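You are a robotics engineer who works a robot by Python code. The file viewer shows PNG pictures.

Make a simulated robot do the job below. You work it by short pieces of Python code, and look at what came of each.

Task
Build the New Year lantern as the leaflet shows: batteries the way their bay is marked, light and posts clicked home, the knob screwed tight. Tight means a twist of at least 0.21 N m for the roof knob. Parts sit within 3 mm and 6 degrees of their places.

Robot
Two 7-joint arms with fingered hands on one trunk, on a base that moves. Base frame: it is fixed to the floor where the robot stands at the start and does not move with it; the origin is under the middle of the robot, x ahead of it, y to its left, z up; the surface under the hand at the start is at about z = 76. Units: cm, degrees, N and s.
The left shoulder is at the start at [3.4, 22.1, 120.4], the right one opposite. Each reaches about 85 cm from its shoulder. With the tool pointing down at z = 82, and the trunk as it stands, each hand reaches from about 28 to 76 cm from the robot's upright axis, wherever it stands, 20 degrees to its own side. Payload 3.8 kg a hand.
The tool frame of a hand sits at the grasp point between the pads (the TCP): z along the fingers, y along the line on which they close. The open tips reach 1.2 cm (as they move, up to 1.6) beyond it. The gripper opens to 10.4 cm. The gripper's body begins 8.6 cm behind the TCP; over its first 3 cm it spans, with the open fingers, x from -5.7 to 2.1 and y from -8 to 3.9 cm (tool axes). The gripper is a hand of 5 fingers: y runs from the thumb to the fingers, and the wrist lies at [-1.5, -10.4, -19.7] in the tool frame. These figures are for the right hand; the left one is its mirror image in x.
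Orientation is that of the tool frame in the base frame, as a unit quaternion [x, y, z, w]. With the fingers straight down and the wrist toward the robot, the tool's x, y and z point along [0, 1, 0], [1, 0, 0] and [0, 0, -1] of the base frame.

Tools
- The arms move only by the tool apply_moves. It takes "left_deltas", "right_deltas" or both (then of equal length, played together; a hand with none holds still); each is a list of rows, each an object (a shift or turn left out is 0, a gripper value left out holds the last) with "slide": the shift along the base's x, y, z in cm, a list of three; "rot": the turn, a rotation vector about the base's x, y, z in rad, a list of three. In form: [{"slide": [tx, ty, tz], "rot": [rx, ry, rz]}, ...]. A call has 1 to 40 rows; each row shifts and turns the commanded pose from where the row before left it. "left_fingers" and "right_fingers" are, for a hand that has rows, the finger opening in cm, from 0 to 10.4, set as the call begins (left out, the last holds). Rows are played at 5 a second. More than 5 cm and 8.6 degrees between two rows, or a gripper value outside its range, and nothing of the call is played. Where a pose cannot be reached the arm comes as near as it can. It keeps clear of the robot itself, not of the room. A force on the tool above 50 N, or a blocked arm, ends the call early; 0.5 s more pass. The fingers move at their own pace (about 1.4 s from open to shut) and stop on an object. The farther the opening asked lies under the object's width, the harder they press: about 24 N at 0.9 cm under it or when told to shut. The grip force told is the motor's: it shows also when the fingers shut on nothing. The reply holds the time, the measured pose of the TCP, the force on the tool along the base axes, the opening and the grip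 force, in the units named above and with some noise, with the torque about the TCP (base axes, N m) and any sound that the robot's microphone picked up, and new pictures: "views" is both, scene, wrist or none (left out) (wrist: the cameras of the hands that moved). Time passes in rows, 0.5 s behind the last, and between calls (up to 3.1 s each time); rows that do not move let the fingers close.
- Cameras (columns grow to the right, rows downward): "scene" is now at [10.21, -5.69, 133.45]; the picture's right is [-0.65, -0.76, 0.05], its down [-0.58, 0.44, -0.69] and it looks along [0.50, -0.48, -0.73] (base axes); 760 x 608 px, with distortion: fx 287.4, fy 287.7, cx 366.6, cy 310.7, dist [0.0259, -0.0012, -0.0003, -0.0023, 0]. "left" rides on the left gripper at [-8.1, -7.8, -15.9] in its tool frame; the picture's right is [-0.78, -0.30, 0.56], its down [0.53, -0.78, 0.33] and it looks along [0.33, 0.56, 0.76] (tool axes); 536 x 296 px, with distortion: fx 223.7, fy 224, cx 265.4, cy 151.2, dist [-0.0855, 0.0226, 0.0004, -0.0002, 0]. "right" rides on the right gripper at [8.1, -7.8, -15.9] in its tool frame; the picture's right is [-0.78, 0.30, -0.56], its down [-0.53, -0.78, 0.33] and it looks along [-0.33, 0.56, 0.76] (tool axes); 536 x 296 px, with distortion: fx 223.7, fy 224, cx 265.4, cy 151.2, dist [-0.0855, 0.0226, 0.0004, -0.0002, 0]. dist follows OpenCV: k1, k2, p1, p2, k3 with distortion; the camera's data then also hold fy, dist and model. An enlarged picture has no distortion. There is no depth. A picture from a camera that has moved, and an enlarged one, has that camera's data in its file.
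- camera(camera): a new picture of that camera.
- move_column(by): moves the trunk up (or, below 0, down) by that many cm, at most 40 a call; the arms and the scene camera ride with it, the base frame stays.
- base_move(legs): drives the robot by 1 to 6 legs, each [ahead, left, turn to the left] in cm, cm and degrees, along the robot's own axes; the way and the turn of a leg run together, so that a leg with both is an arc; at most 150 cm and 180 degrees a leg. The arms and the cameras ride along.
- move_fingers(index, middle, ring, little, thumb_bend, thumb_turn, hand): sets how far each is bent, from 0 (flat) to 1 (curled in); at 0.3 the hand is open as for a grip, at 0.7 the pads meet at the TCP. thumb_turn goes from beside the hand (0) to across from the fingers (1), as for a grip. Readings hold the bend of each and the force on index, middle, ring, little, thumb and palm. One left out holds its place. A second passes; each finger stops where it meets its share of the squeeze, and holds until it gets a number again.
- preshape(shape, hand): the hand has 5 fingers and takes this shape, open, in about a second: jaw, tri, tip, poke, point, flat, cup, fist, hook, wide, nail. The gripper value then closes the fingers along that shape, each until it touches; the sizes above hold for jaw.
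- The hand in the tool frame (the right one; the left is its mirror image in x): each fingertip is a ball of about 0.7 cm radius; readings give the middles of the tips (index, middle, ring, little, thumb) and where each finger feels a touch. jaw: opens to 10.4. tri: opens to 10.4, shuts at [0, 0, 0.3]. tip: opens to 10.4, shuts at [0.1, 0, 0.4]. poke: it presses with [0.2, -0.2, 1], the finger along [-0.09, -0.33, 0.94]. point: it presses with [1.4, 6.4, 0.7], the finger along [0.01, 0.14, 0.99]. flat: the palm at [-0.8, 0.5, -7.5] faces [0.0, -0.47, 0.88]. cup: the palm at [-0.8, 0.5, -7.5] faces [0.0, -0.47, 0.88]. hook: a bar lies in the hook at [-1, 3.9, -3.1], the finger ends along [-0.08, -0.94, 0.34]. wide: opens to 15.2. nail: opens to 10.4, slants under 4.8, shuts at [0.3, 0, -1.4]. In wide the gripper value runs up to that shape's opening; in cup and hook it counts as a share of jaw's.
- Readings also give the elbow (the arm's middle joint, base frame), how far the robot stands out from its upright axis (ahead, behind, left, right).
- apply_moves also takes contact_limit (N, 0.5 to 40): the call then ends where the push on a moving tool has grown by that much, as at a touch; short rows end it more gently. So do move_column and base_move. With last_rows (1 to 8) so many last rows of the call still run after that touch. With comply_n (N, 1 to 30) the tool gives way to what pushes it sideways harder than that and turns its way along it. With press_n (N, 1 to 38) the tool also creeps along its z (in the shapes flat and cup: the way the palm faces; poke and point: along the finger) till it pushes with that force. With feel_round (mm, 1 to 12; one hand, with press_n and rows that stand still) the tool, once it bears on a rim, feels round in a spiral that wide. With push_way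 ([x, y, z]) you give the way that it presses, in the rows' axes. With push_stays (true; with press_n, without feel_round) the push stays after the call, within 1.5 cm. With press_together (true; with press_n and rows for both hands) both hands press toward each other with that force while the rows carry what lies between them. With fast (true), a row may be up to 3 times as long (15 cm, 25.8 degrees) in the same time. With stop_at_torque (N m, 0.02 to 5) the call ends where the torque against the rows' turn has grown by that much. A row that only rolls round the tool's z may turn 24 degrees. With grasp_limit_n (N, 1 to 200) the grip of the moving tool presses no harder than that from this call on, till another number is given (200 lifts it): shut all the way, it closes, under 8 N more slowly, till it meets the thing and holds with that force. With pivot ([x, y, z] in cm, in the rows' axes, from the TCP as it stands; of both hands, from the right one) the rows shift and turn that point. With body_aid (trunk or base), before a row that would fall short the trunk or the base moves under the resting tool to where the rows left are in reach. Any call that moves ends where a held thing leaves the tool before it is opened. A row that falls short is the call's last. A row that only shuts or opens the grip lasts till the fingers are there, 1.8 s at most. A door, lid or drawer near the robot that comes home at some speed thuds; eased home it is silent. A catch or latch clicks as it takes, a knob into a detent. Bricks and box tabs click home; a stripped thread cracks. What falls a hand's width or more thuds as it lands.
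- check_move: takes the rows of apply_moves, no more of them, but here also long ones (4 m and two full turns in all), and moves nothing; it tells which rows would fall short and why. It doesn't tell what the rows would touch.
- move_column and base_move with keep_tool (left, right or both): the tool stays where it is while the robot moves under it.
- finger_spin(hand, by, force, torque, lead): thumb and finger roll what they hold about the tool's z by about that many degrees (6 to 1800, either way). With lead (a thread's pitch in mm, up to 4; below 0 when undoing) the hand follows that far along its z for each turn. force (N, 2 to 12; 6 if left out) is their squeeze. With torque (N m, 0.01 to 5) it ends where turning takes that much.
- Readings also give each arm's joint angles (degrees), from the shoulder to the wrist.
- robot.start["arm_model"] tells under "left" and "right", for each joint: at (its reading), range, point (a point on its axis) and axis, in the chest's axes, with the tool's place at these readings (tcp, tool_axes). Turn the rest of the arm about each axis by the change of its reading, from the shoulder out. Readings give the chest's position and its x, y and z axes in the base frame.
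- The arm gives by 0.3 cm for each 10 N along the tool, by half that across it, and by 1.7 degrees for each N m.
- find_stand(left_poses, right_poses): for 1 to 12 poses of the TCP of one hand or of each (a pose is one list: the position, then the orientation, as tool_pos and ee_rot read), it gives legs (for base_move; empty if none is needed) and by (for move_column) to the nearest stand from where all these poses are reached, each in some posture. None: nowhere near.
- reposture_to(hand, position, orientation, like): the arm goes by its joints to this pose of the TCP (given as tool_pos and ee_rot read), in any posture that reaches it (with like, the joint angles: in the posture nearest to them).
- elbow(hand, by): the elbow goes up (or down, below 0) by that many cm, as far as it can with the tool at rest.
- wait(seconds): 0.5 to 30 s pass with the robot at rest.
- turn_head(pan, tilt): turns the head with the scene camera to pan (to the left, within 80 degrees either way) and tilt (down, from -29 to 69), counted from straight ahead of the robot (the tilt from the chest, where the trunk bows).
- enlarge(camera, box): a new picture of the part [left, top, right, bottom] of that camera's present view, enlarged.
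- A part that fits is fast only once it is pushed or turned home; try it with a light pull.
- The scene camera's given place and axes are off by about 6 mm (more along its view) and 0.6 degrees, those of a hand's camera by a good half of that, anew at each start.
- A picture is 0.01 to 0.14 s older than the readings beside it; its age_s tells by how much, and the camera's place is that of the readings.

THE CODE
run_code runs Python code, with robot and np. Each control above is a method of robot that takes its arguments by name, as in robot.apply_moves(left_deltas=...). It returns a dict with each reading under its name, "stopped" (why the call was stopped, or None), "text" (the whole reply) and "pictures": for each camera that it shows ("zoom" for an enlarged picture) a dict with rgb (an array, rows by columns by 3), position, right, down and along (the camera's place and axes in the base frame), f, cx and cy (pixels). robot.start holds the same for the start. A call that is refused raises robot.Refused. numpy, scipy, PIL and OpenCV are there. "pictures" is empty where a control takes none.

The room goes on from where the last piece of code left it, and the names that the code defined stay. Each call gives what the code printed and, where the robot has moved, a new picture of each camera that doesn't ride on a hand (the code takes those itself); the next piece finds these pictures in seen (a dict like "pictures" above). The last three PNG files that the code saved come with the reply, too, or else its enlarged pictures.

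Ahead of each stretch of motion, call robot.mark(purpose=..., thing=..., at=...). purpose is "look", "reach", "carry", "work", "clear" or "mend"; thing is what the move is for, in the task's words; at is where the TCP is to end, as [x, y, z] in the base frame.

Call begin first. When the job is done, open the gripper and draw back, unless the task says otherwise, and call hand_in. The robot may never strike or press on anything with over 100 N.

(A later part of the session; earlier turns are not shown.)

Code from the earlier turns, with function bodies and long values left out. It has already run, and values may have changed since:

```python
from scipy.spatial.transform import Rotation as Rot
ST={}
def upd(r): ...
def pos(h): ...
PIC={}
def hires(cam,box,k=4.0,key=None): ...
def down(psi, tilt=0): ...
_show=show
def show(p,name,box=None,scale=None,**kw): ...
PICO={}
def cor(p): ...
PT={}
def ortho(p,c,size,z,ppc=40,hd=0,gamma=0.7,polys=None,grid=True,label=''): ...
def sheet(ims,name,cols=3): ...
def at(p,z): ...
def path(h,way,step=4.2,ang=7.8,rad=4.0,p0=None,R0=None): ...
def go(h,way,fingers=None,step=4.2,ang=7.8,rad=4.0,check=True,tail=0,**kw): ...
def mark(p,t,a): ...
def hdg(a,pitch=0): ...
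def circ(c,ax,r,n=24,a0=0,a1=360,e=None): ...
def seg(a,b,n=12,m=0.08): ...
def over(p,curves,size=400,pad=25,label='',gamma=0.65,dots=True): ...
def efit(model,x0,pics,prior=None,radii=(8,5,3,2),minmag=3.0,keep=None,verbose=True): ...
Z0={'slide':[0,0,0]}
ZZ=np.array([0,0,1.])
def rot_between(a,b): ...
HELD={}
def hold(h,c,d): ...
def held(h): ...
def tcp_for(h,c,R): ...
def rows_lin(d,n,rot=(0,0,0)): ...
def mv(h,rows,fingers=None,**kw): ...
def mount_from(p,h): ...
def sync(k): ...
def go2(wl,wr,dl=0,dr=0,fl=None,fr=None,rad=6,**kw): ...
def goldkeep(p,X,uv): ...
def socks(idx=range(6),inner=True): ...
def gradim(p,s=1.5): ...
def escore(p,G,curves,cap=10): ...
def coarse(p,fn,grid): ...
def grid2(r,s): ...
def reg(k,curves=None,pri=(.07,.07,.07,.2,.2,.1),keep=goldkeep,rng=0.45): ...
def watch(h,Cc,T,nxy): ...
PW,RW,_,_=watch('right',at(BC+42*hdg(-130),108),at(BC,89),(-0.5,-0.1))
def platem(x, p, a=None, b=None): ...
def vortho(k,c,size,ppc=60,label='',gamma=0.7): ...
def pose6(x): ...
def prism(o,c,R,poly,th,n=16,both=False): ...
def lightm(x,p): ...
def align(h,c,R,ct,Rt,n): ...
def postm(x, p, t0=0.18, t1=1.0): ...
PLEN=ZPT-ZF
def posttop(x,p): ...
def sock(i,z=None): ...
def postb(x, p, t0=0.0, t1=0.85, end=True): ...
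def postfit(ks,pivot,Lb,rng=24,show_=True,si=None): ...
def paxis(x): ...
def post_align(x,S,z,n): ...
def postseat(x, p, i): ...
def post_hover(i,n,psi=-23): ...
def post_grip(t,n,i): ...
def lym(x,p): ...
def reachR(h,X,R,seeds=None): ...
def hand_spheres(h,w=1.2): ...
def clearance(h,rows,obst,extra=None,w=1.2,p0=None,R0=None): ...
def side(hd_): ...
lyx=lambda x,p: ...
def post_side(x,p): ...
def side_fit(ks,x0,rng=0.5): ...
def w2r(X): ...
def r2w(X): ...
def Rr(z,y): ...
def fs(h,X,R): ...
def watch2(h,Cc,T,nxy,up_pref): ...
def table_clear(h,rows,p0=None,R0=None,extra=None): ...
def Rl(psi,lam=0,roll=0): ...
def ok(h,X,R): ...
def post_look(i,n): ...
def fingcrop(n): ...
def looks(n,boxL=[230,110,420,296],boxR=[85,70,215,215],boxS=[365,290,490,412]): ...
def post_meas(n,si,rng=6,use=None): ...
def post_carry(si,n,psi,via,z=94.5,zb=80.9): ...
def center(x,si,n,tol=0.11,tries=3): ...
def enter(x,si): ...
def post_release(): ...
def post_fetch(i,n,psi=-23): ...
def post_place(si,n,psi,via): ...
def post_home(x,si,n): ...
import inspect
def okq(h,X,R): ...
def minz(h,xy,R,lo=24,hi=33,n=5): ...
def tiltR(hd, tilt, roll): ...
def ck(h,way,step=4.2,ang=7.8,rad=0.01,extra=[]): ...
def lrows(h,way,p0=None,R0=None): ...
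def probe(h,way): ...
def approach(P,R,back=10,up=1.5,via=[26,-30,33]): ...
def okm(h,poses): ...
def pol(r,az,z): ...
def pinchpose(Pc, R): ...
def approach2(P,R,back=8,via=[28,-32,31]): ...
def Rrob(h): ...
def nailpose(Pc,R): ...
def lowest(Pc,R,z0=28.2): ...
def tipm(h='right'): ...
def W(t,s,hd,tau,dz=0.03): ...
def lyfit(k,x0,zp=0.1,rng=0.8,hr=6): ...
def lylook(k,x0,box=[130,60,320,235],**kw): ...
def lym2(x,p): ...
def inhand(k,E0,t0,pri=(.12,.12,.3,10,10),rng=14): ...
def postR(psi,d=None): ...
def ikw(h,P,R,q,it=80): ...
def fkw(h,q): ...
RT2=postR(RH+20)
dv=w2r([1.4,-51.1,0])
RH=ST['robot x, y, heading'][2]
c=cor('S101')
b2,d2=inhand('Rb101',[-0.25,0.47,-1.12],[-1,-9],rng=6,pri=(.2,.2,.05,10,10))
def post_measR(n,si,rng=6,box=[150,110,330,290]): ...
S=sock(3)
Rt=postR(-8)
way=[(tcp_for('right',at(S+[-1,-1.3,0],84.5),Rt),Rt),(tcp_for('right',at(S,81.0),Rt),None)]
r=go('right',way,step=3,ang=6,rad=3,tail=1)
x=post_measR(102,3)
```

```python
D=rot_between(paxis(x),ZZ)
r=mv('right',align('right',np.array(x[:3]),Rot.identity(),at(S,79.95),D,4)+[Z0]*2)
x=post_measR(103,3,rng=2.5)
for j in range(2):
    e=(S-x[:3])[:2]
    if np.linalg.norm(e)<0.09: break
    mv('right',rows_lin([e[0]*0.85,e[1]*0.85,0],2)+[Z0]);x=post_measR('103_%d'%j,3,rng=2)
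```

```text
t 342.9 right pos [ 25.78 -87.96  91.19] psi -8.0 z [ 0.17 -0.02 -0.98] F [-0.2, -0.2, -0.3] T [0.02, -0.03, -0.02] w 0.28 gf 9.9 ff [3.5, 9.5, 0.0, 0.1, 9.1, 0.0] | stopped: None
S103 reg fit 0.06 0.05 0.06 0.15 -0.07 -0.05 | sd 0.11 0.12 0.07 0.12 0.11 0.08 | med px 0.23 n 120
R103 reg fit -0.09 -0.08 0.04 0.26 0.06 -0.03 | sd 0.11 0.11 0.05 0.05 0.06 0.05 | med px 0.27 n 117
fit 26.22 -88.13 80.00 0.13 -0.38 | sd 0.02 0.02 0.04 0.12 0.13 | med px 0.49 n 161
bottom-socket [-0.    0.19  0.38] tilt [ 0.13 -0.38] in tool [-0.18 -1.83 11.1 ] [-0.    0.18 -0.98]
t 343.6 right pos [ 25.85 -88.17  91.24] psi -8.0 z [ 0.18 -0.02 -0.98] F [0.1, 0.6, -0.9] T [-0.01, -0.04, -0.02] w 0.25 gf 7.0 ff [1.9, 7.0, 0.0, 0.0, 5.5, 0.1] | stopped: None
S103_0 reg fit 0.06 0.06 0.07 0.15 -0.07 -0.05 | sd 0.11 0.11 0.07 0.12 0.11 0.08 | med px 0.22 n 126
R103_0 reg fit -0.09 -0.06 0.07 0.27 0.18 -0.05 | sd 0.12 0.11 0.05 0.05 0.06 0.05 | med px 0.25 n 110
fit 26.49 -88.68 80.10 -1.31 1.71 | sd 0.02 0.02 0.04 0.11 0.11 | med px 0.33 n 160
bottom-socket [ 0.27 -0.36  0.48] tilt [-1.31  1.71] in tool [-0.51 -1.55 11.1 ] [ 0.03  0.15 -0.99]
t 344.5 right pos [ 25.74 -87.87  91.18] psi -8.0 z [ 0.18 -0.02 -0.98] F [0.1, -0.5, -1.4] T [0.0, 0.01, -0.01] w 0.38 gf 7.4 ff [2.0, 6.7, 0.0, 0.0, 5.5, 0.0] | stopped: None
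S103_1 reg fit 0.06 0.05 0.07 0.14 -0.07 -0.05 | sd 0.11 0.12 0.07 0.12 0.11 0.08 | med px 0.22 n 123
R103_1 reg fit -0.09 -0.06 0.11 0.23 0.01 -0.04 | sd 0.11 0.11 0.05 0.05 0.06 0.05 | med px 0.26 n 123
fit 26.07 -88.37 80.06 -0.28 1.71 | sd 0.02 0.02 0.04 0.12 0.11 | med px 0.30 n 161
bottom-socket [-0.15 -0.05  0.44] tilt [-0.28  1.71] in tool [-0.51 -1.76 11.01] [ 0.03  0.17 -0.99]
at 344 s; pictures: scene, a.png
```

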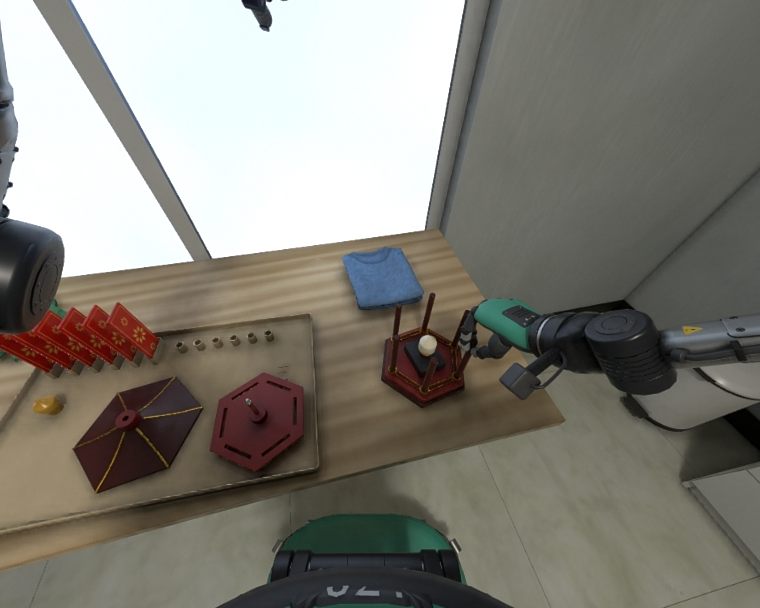

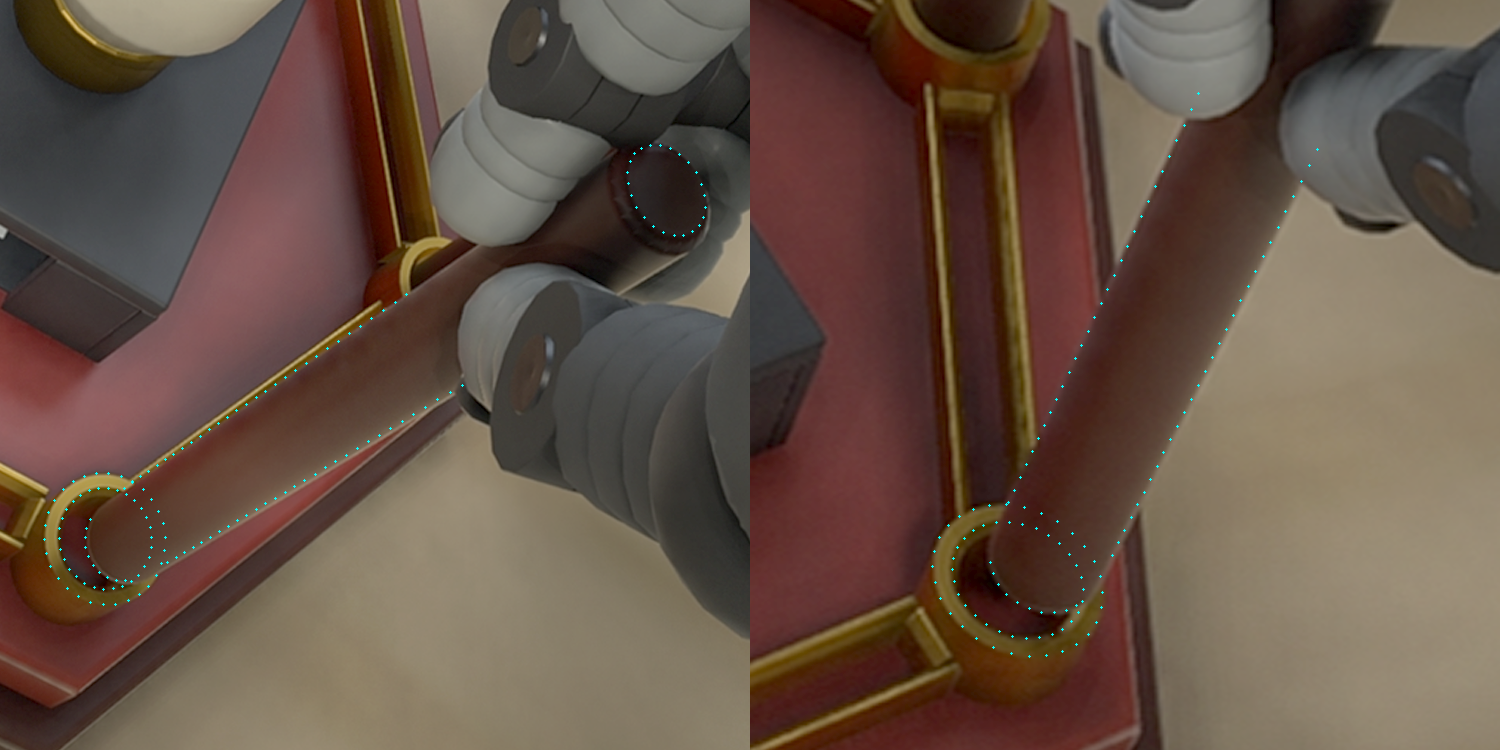

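```python
e=(S-x[:3])
mv('right',rows_lin([e[0]*0.8,e[1]*0.8,-0.27],2)+[Z0]);print(ST['right_touch'],ST['right_joint angles']);x=post_measR(104,3,rng=2)
```

```text
t 345.1 right pos [ 25.81 -87.86  90.84] psi -8.0 z [ 0.18 -0.02 -0.98] F [0.6, -0.7, 0.2] T [-0.02, -0.03, 0.0] w 0.42 gf 6.9 ff [2.0, 6.6, 0.0, 0.0, 5.3, 0.0] | stopped: None
[[0.45, 0.39, 0.3], [-0.62, 0.62, 0.38], None, None, [-0.07, -0.46, 0.29]] [-34.9, 127.3, 7.9, 138.6, 2.7, -31.3, 110.4]
S104 reg fit 0.06 0.05 0.06 0.14 -0.07 -0.05 | sd 0.11 0.12 0.07 0.12 0.11 0.08 | med px 0.12 n 119
R104 reg fit -0.11 -0.07 0.04 0.18 0.07 0.00 | sd 0.11 0.11 0.05 0.05 0.06 0.05 | med px 0.25 n 123
fit 25.99 -88.28 79.69 0.47 1.25 | sd 0.02 0.02 0.04 0.13 0.13 | med px 0.45 n 161
bottom-socket [-0.23  0.04  0.07] tilt [0.47 1.25] in tool [-0.49 -1.87 11.06] [ 0.03  0.18 -0.98]
at 345 s; pictures: scene, a.png
```

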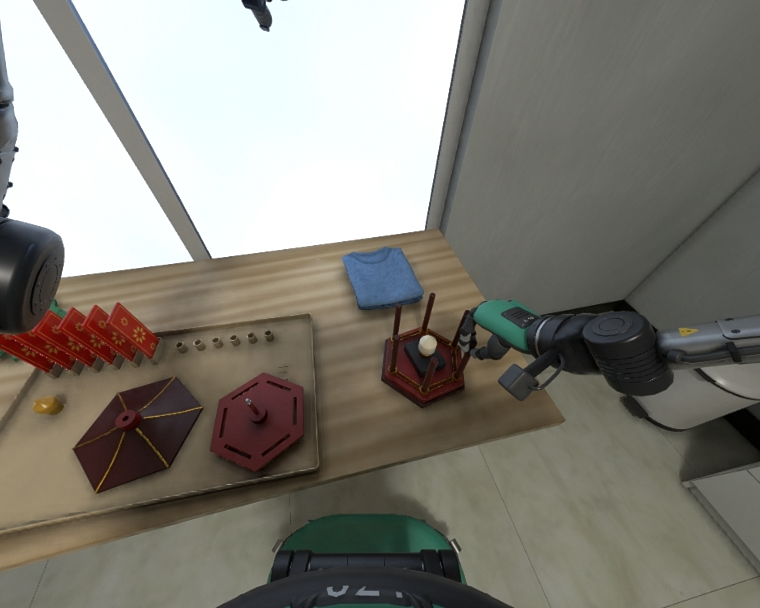

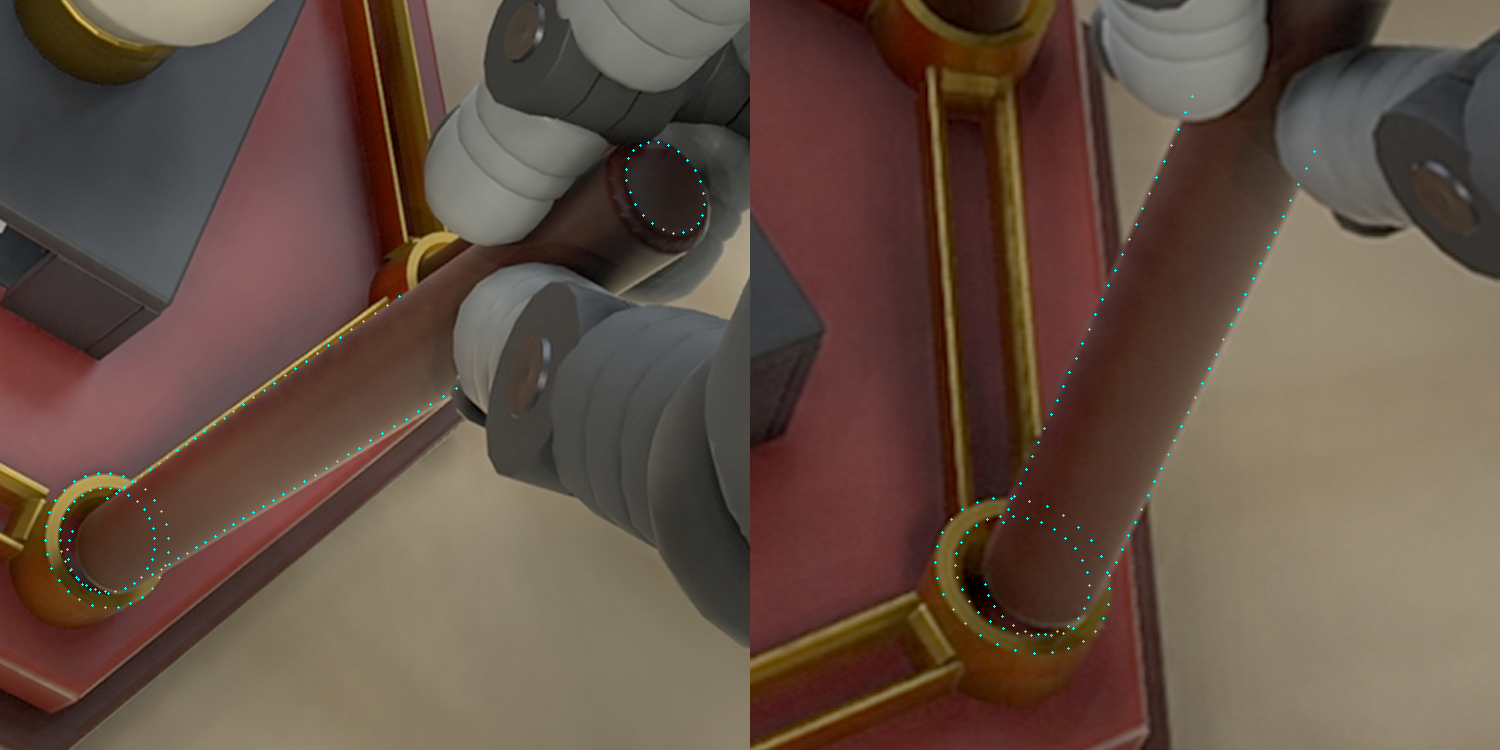

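```python
mv('right',rows_lin([0.22,-0.02,0.0],2)+[Z0]);print(ST['right_touch']);x=post_measR(105,3,rng=2)
```

```text
t 345.8 right pos [ 25.97 -87.92  91.04] psi -7.9 z [ 0.18 -0.02 -0.98] F [0.7, -0.3, -1.0] T [0.03, -0.02, 0.03] w 0.42 gf 7.2 ff [1.9, 6.7, 0.0, 0.0, 5.4, 0.0] | stopped: None
[[0.37, 0.41, 0.32], [-0.61, 0.56, 0.38], None, None, [-0.11, -0.39, 0.26]]
S105 reg fit 0.06 0.05 0.06 0.14 -0.07 -0.05 | sd 0.11 0.12 0.07 0.12 0.11 0.08 | med px 0.21 n 123
R105 reg fit -0.12 -0.05 0.05 0.28 0.08 -0.08 | sd 0.11 0.11 0.05 0.05 0.06 0.05 | med px 0.25 n 123
fit 26.33 -88.45 79.73 0.23 1.69 | sd 0.02 0.02 0.04 0.12 0.13 | med px 0.44 n 161
bottom-socket [ 0.11 -0.13  0.11] tilt [0.23 1.69] in tool [-0.59 -1.81 11.09] [ 0.03  0.18 -0.98]
at 346 s; pictures: scene, a.png
```

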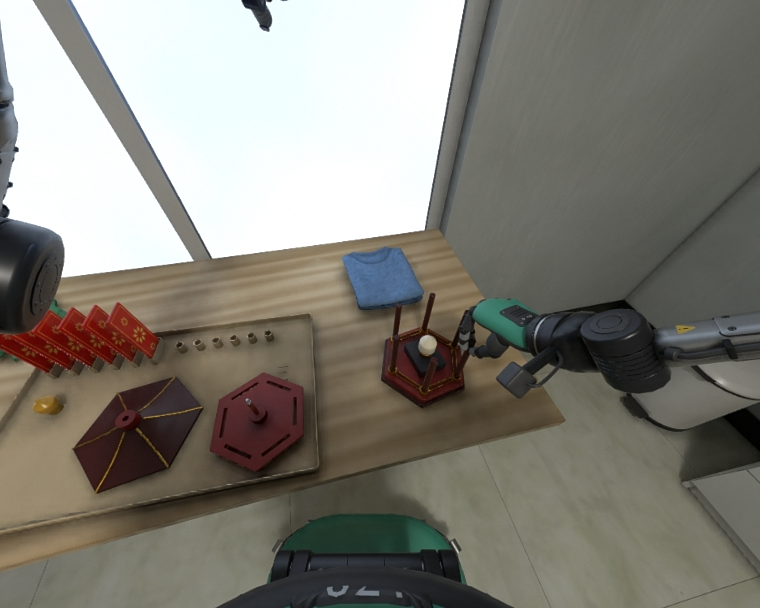

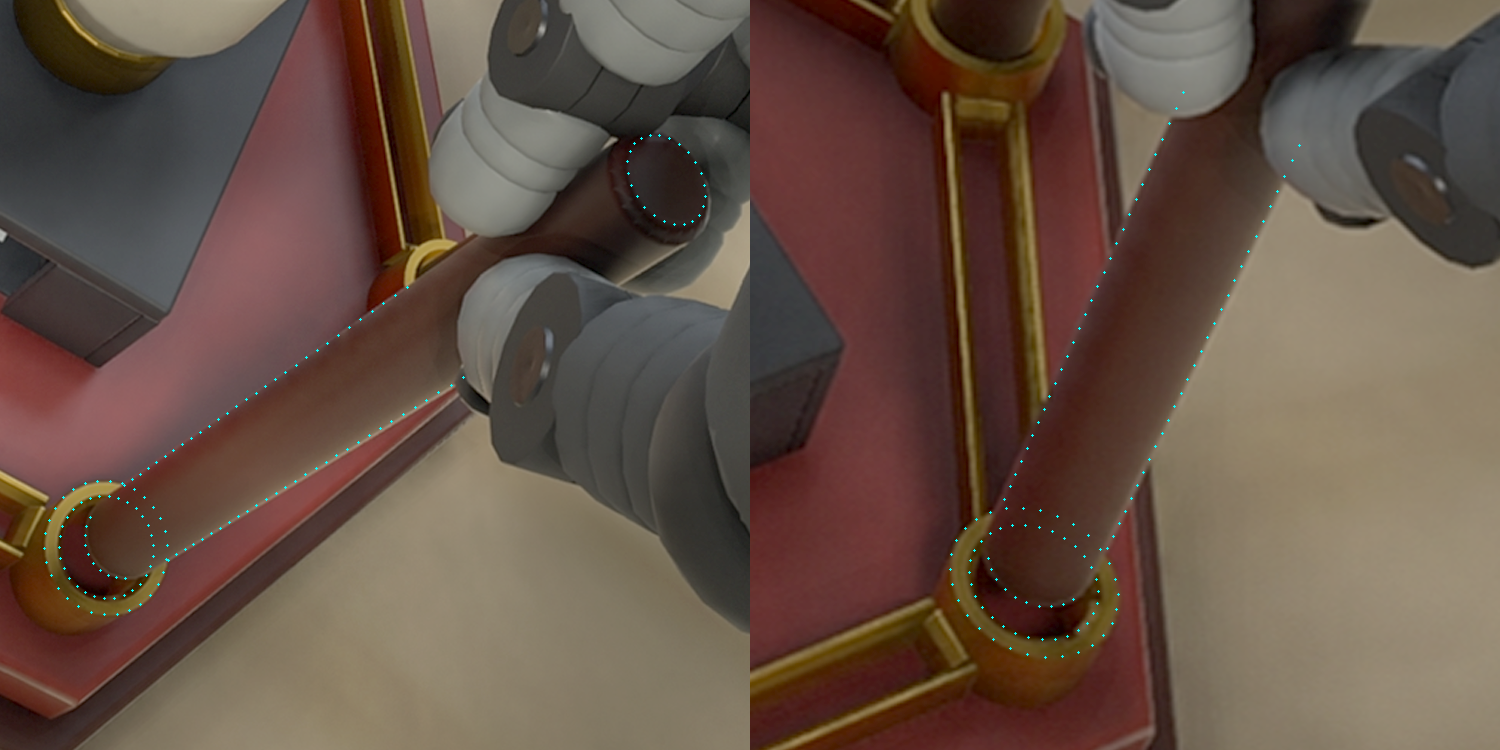

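```python
r=mv('right',rows_lin([-0.02,0.07,-0.1],2)+rows_lin([0,0,-0.35],5),contact_limit=2);print(ST['right_touch']);x=post_measR(106,3,rng=2)
```

```text
t 347.4 right pos [ 25.92 -87.86  90.48] psi -8.0 z [ 0.18 -0.02 -0.98] F [-1.4, -0.3, -0.4] T [0.01, 0.01, -0.03] w 0.4 gf 7.1 ff [3.0, 6.9, 0.1, 0.0, 5.6, 0.0] | stopped: None
[[0.43, 0.41, 0.25], [-0.71, 0.59, 0.41], None, None, [-0.12, -0.34, 0.35]]
S106 reg fit 0.05 0.05 0.06 0.14 -0.06 -0.05 | sd 0.11 0.12 0.08 0.13 0.11 0.08 | med px 0.22 n 117
R106 reg fit -0.06 -0.01 0.09 0.15 0.05 -0.18 | sd 0.11 0.10 0.05 0.05 0.06 0.05 | med px 0.20 n 121
fit 26.18 -88.31 79.27 0.84 1.07 | sd 0.02 0.02 0.04 0.13 0.13 | med px 0.51 n 161
bottom-socket [-0.04  0.01 -0.35] tilt [0.84 1.07] in tool [-0.48 -1.96 11.06] [ 0.02  0.19 -0.98]
at 347 s; pictures: scene, a.png
```

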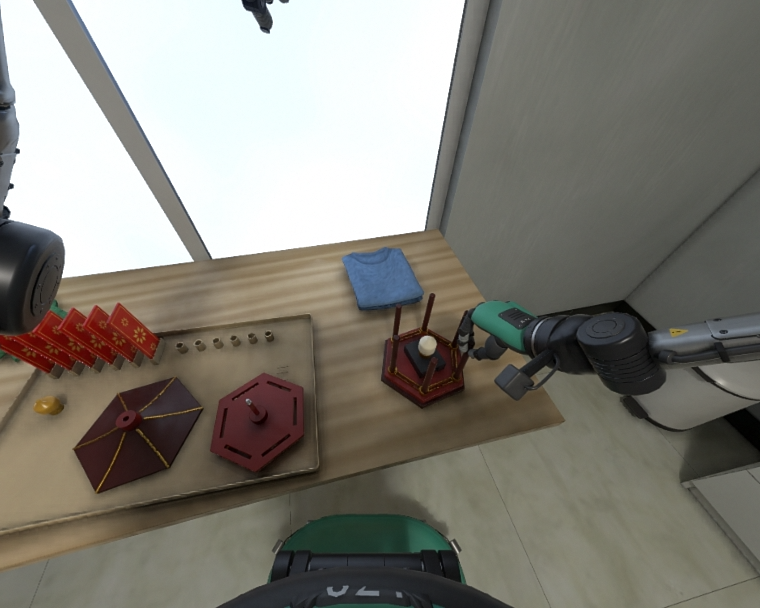

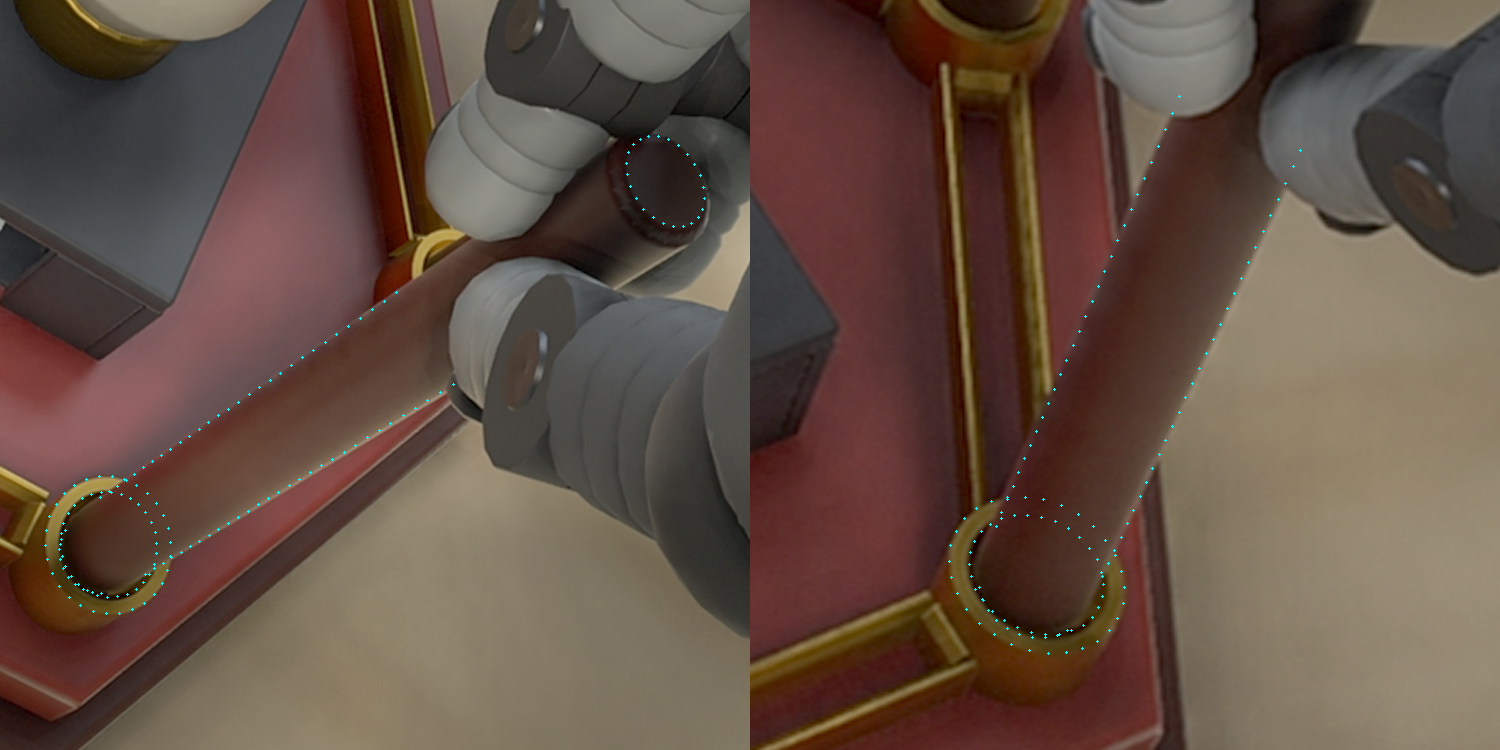

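```python
mark('work','post',pos('right')-[0,0,1.2])
d=x[2]-78.44
r=mv('right',rows_lin([-0.1,-0.12,-(d-0.2)],3)+rows_lin([0,0,-0.7],6)+[Z0],contact_limit=10);print(ST['right_touch'],ST['right_fingertips'])
x=post_measR(107,3,rng=2)
```

```text
t 349.6 right pos [ 25.79 -88.03  89.58] psi -7.9 z [ 0.18 -0.02 -0.98] F [-1.4, -2.3, 8.2] T [-0.04, -0.06, -0.01] w 0.39 gf 9.9 ff [4.1, 10.5, 0.1, 0.1, 9.7, 0.1] | stopped: None
   > heard: snap
[[0.35, 0.42, 0.34], [-0.55, 0.57, 0.56], None, None, [-0.1, -0.45, 0.3]] [[0.82, 0.34, 0.41], [-0.99, 0.88, 0.33], [-2.5, -0.49, -6.52], [-3.72, -0.59, -7.01], [0.06, -0.83, 0.19]]
S107 reg fit 0.06 0.05 0.06 0.14 -0.07 -0.05 | sd 0.11 0.12 0.07 0.12 0.12 0.08 | med px 0.24 n 117
R107 reg fit -0.08 -0.04 0.10 0.22 0.06 -0.17 | sd 0.11 0.10 0.05 0.04 0.05 0.05 | med px 0.24 n 114
fit 26.35 -88.51 78.50 -0.72 1.38 | sd 0.02 0.03 0.05 0.15 0.15 | med px 0.64 n 158
bottom-socket [ 0.13 -0.19 -1.12] tilt [-0.72  1.38] in tool [-0.47 -1.71 10.92] [ 0.02  0.17 -0.99]
at 350 s; pictures: scene, a.png
```

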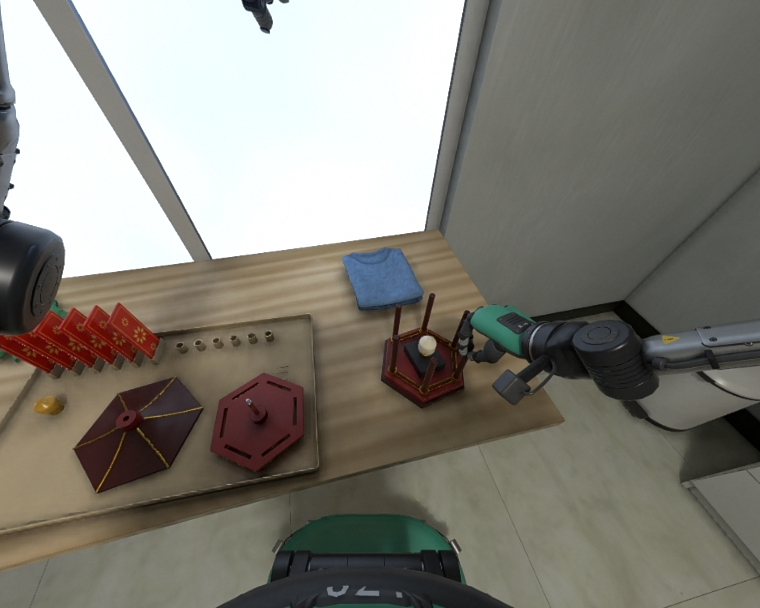

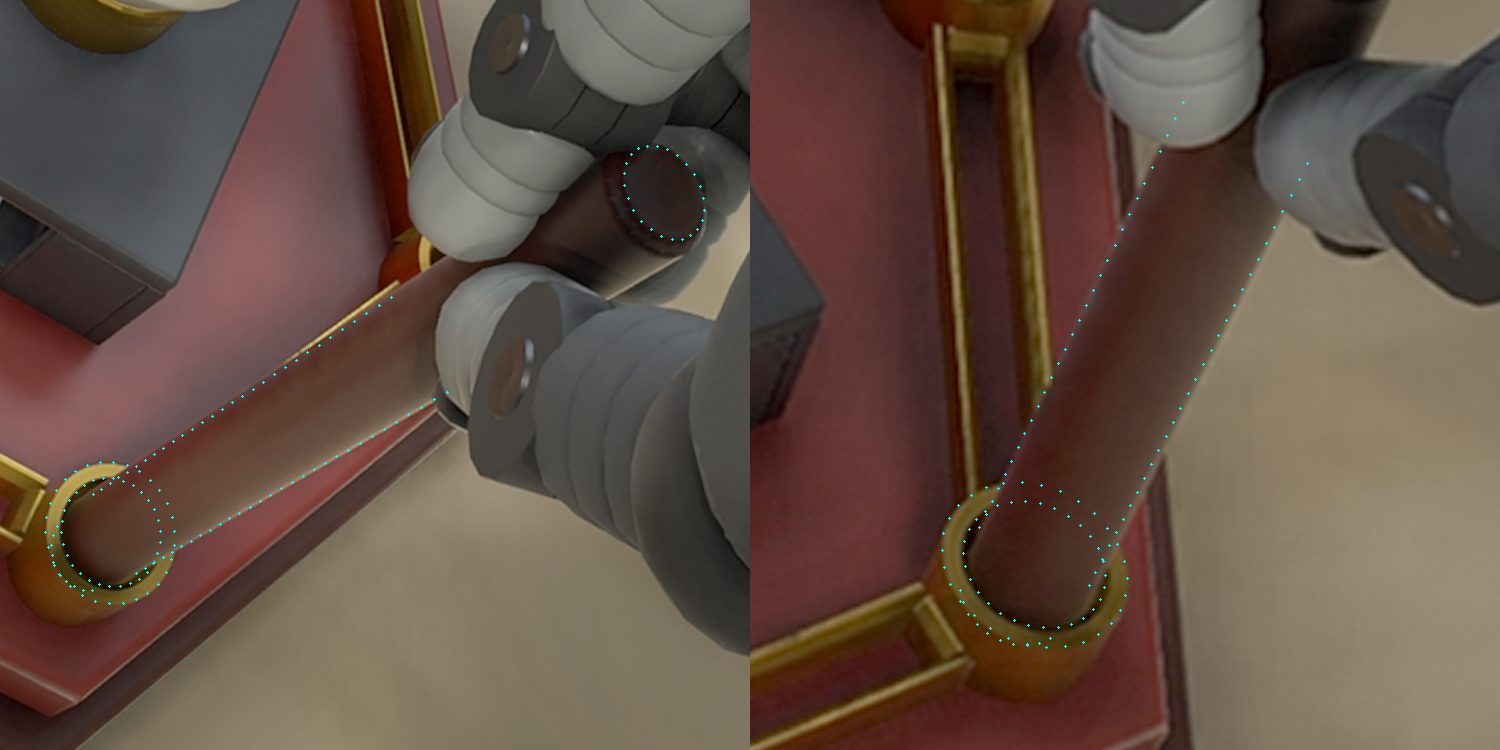

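```python
mark('clear','post',pos('right')+[0,0,5])
r=mv('right',[{'slide':[0,0,0.45]},{'slide':[0,0,0.3]},{'slide':[0,0,1.5]}],fingers=2.6)
hires('scene',[200,360,320,480],6,'S108');show(cor('S108'),'a.png')
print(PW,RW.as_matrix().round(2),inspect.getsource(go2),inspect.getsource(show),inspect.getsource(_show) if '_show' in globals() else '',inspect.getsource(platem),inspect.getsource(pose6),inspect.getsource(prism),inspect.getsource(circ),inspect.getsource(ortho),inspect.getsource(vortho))
print({k:np.round(v,2) for k,v in PT.items()})
print([k for k in PIC.keys()])
```

```text
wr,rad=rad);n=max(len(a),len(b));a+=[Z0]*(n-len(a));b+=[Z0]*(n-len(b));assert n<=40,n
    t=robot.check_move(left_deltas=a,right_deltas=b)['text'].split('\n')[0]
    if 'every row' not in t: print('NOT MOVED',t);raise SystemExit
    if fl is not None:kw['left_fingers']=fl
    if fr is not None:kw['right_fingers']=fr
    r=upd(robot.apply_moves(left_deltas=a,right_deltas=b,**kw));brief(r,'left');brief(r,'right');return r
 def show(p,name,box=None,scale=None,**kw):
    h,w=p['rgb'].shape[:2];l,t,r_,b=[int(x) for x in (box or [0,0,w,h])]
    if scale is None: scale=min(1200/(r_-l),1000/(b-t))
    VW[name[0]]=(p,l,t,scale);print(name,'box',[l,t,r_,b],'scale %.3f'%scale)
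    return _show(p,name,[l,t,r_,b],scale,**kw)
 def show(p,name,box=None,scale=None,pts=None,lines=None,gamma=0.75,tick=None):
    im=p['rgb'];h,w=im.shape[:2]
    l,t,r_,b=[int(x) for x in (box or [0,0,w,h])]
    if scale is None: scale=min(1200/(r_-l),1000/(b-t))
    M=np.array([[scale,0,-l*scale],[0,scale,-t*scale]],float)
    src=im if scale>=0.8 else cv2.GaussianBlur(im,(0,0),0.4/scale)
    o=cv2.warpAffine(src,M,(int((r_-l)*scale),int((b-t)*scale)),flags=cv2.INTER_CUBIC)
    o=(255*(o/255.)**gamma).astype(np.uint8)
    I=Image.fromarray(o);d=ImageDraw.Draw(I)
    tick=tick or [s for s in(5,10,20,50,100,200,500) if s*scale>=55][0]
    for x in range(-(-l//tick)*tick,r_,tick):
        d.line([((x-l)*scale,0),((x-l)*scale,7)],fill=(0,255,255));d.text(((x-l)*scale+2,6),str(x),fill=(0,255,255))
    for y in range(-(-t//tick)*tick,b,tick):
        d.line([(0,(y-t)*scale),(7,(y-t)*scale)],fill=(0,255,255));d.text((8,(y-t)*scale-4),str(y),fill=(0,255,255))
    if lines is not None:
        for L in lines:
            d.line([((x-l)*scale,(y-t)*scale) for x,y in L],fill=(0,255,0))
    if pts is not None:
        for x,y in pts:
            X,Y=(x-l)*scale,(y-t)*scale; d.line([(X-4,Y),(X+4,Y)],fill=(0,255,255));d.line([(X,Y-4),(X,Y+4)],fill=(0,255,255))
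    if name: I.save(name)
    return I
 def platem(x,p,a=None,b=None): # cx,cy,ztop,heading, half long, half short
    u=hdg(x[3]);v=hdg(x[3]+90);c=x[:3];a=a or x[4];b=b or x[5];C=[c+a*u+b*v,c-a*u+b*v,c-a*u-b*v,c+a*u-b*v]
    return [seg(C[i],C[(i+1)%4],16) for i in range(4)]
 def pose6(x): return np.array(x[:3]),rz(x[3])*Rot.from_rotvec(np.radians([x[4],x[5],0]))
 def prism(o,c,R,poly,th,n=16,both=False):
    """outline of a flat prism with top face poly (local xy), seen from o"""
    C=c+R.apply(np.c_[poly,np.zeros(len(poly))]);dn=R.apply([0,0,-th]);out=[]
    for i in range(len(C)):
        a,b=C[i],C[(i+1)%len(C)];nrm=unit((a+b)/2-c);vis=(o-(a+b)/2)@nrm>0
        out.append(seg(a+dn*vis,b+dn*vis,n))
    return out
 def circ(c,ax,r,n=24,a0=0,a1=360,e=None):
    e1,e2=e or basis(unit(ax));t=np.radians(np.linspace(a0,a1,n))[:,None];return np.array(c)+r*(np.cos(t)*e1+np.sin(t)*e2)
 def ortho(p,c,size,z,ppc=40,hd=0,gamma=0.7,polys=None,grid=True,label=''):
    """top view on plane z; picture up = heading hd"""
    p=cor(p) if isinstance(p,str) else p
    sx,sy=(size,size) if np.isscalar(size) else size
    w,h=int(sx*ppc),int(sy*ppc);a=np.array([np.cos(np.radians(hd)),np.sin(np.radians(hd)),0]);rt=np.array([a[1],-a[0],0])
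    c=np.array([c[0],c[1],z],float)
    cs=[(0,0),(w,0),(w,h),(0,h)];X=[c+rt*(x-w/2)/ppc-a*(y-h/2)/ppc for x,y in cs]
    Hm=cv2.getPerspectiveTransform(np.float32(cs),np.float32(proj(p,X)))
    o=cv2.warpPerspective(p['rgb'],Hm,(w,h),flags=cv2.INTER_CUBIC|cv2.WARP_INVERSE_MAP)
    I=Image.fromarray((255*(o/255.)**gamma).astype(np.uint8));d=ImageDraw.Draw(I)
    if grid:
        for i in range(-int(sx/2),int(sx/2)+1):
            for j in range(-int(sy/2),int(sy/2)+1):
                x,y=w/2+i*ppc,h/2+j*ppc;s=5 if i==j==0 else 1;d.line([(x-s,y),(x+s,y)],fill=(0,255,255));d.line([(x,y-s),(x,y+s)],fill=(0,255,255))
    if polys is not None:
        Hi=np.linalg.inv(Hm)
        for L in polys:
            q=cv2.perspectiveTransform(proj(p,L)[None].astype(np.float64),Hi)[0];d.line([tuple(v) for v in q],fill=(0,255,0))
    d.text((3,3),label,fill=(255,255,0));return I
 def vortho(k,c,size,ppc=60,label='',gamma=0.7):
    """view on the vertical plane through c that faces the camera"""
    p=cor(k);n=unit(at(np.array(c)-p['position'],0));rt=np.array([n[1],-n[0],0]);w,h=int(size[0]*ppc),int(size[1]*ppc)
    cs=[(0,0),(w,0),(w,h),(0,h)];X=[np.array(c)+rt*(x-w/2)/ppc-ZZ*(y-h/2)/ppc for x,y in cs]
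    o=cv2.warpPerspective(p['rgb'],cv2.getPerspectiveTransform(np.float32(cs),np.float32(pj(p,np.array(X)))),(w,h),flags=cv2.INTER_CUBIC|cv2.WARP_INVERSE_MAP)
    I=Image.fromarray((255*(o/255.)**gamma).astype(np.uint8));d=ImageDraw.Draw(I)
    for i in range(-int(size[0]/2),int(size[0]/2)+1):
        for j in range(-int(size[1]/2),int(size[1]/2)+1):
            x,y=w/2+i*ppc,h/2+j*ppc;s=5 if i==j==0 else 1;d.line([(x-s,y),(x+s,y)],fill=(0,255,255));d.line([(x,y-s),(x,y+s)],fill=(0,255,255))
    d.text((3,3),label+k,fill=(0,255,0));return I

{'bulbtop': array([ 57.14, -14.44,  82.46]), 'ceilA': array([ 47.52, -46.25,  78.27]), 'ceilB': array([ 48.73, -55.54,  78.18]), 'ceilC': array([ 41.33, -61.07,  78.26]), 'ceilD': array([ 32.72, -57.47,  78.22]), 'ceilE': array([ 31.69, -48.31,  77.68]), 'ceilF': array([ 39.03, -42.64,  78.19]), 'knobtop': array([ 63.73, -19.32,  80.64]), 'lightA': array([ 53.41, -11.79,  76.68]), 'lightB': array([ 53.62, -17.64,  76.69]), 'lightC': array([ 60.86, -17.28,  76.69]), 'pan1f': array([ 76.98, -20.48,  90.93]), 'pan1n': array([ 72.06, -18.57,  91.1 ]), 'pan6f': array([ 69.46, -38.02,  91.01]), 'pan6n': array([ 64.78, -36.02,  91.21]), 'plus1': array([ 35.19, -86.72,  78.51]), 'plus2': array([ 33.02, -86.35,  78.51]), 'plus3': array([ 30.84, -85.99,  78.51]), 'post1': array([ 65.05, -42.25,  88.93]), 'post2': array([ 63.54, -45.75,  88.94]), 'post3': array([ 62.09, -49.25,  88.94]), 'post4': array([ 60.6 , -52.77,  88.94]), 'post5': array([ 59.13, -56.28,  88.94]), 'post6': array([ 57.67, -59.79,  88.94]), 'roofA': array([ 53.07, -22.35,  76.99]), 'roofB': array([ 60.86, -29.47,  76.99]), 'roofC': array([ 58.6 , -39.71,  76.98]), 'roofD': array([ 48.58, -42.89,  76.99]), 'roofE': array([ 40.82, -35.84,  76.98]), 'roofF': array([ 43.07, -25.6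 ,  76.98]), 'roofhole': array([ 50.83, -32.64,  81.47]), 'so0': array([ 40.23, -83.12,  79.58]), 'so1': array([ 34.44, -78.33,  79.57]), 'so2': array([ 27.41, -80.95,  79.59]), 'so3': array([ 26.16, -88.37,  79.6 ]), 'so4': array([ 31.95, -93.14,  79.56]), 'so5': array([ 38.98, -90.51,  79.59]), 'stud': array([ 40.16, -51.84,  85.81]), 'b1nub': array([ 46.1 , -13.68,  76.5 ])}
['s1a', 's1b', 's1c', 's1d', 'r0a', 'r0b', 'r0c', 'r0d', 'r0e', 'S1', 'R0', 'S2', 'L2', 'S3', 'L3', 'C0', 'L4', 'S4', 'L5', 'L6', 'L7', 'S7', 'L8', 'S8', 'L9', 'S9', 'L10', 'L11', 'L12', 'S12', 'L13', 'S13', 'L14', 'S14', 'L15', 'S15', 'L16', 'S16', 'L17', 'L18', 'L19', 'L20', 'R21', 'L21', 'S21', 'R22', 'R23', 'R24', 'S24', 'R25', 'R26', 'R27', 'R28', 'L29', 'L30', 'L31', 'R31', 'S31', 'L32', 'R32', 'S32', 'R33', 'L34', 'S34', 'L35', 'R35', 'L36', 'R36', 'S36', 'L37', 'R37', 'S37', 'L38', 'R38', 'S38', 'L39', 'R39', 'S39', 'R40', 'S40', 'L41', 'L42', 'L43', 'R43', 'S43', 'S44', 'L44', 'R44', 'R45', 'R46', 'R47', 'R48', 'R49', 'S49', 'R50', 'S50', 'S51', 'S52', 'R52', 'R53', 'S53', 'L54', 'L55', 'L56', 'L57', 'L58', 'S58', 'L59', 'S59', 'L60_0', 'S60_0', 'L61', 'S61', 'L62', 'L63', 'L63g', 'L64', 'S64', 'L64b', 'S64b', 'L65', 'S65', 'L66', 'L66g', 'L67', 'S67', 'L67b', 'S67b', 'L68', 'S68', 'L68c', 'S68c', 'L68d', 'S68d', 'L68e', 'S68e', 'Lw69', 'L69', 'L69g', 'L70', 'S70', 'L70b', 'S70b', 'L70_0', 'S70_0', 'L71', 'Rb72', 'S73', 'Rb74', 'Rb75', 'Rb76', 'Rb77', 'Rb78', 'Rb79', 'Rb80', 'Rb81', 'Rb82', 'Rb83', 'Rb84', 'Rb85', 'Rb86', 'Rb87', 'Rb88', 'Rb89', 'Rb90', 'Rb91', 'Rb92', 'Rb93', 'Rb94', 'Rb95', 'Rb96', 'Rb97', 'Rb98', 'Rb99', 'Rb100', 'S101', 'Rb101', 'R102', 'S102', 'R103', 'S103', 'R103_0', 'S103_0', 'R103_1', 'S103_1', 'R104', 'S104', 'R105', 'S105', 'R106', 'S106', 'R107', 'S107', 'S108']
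at 351 s; pictures: scene, a.png
```

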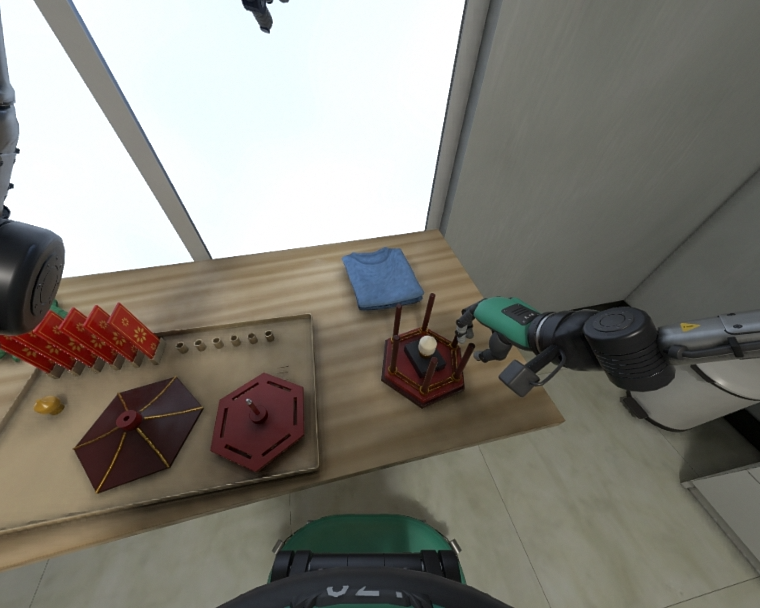

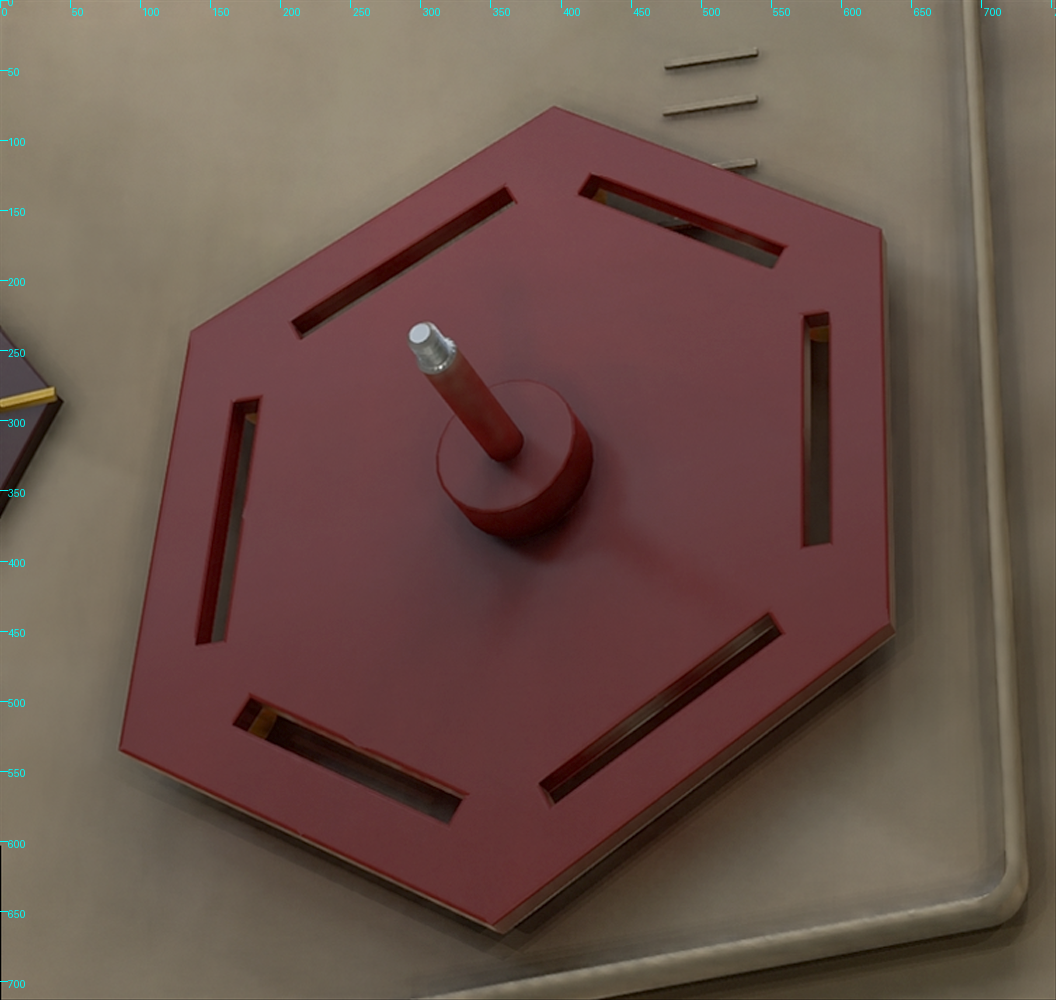

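```python
print(PW,RW.as_matrix().round(2),'cam',PW+RW.apply([8.1,-7.8,-15.9]),RW.apply([-0.33,0.56,0.76]))
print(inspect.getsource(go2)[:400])
PICO['S108']=PICO['S107'].copy();c=cor('S108')
def topm(x,p,Rp=9.42,ap=6.5,hl=2.72,hw=0.35,hub=1.7,hh=1.5,parts='hsb'):
    c_,R_=pose6(x);o=p['position'];out=[];L=lambda v:c_+R_.apply(v)
    for i in range(6):
        if 'h' in parts: out.append(seg(L(hdg(60*i)*Rp),L(hdg(60*i+60)*Rp),16))
        if 's' in parts:
            n=hdg(60*i+30);t=hdg(60*i+120)
            for s in(1,-1):
                out.append(seg(L(n*(ap+s*hw)-t*hl),L(n*(ap+s*hw)+t*hl),10));out.append(seg(L(n*(ap-hw)+s*t*hl),L(n*(ap+hw)+s*t*hl),3))
    if 'b' in parts: out.append(circ(L([0,0,hh]),R_.apply(ZZ),hub,30,0,348))
    return out
x0=np.r_[40.15,-51.85,78.2,37.0,0,0]
f=lambda y,p:topm(np.r_[y[:4],0,0],p,*y[4:10])
y=efit(f,np.r_[x0[:4],9.42,6.5,2.72,.35,1.7,1.5],[c],prior=[1,1,.05,5,.3,.3,.3,.2,.3,.5],radii=(10,6,4,2))
over(c,f(y,c),1000).save('a.png')
```

```text
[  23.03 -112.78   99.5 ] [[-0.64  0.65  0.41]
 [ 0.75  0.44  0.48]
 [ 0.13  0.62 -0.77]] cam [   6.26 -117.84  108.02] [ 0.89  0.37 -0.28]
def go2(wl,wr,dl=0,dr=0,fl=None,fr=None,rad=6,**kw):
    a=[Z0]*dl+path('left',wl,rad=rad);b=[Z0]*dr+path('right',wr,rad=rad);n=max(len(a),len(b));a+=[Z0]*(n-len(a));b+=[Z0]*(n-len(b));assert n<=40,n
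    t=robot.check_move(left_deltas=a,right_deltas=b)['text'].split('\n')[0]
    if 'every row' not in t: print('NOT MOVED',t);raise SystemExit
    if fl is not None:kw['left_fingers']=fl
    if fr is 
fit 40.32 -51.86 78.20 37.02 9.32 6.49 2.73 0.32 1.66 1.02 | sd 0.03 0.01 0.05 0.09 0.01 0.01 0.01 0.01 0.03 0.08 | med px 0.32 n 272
at 351 s; pictures: a.png
```

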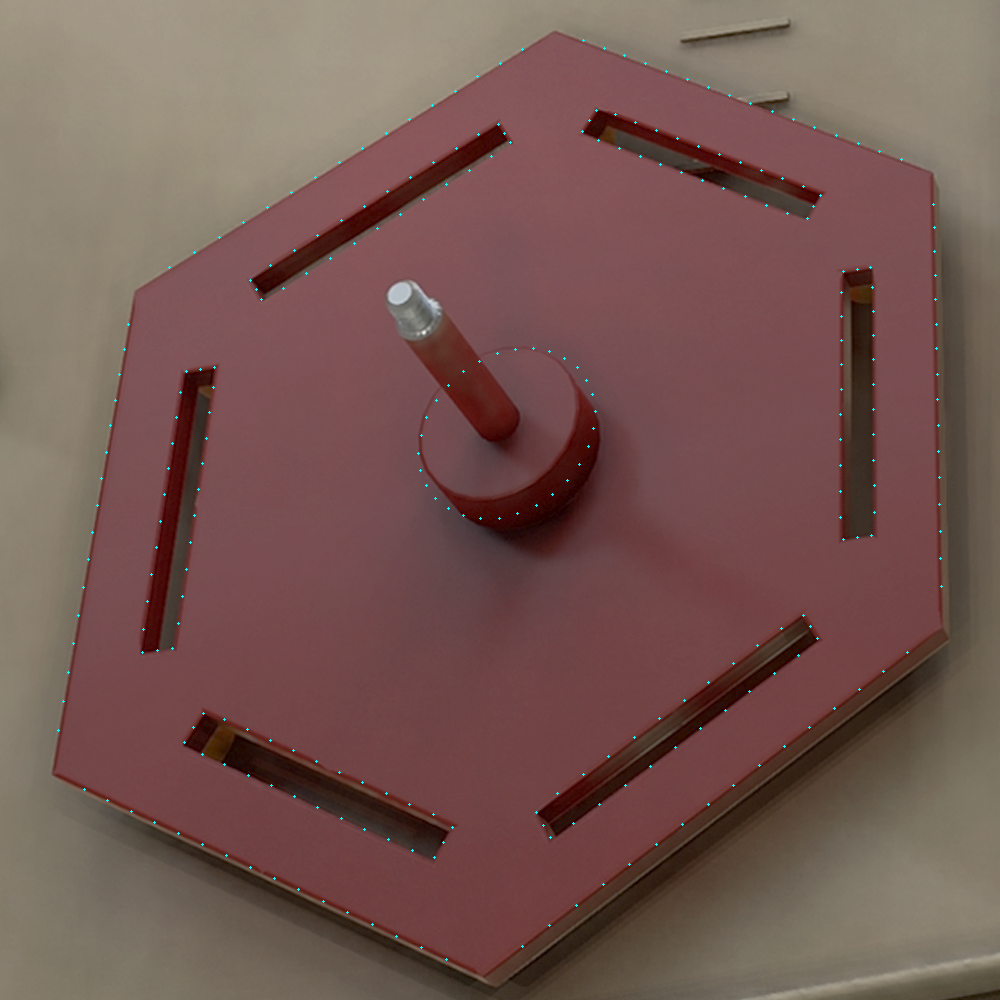

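```python
TP=np.array([40.3,-51.86,78.2]);PSI0=-28
wl=[(at(TP,104)+[2,-3,0],down(PSI0)),(at(TP,88),None)]
wr=[(at(pos('right'),96)+[-1,-1,0],None),(PW,RW)]
mark('reach','top plate',at(TP,79.5))
r=go2(wl,wr,fl=5.6,rad=4);print(ST['right_joint angles'],ST['left_joint angles'],ST['left_fingertips'])
hires('left',[200,90,536,296],3,'L109');sync('L109');show(cor('L109'),'a.png')
hires('right',[0,0,536,296],2,'R109');show(cor('R109'),'b.png')
```

```text
NOT MOVED left hand would fall short: row 9, 10, 11, 12, 13 (row 9: joint 4 at its end (1 is at the shoulder); short by 2.8 cm and 2.0 degrees; the last pose is in reach with the trunk moved by 5.0 cm; with body_aid the robot looks for a place from which the rows are in reach)
Traceback (most recent call last):
  File "code177", line 5, in <module>
    r=go2(wl,wr,fl=5.6,rad=4);print(ST['right_joint angles'],ST['left_joint angles'],ST['left_fingertips'])
  File "code49", line 4, in go2
    if 'every row' not in t: print('NOT MOVED',t);raise SystemExit
                                                  ^^^^^^^^^^^^^^^^
SystemExit
at 351 s; pictures: scene
```

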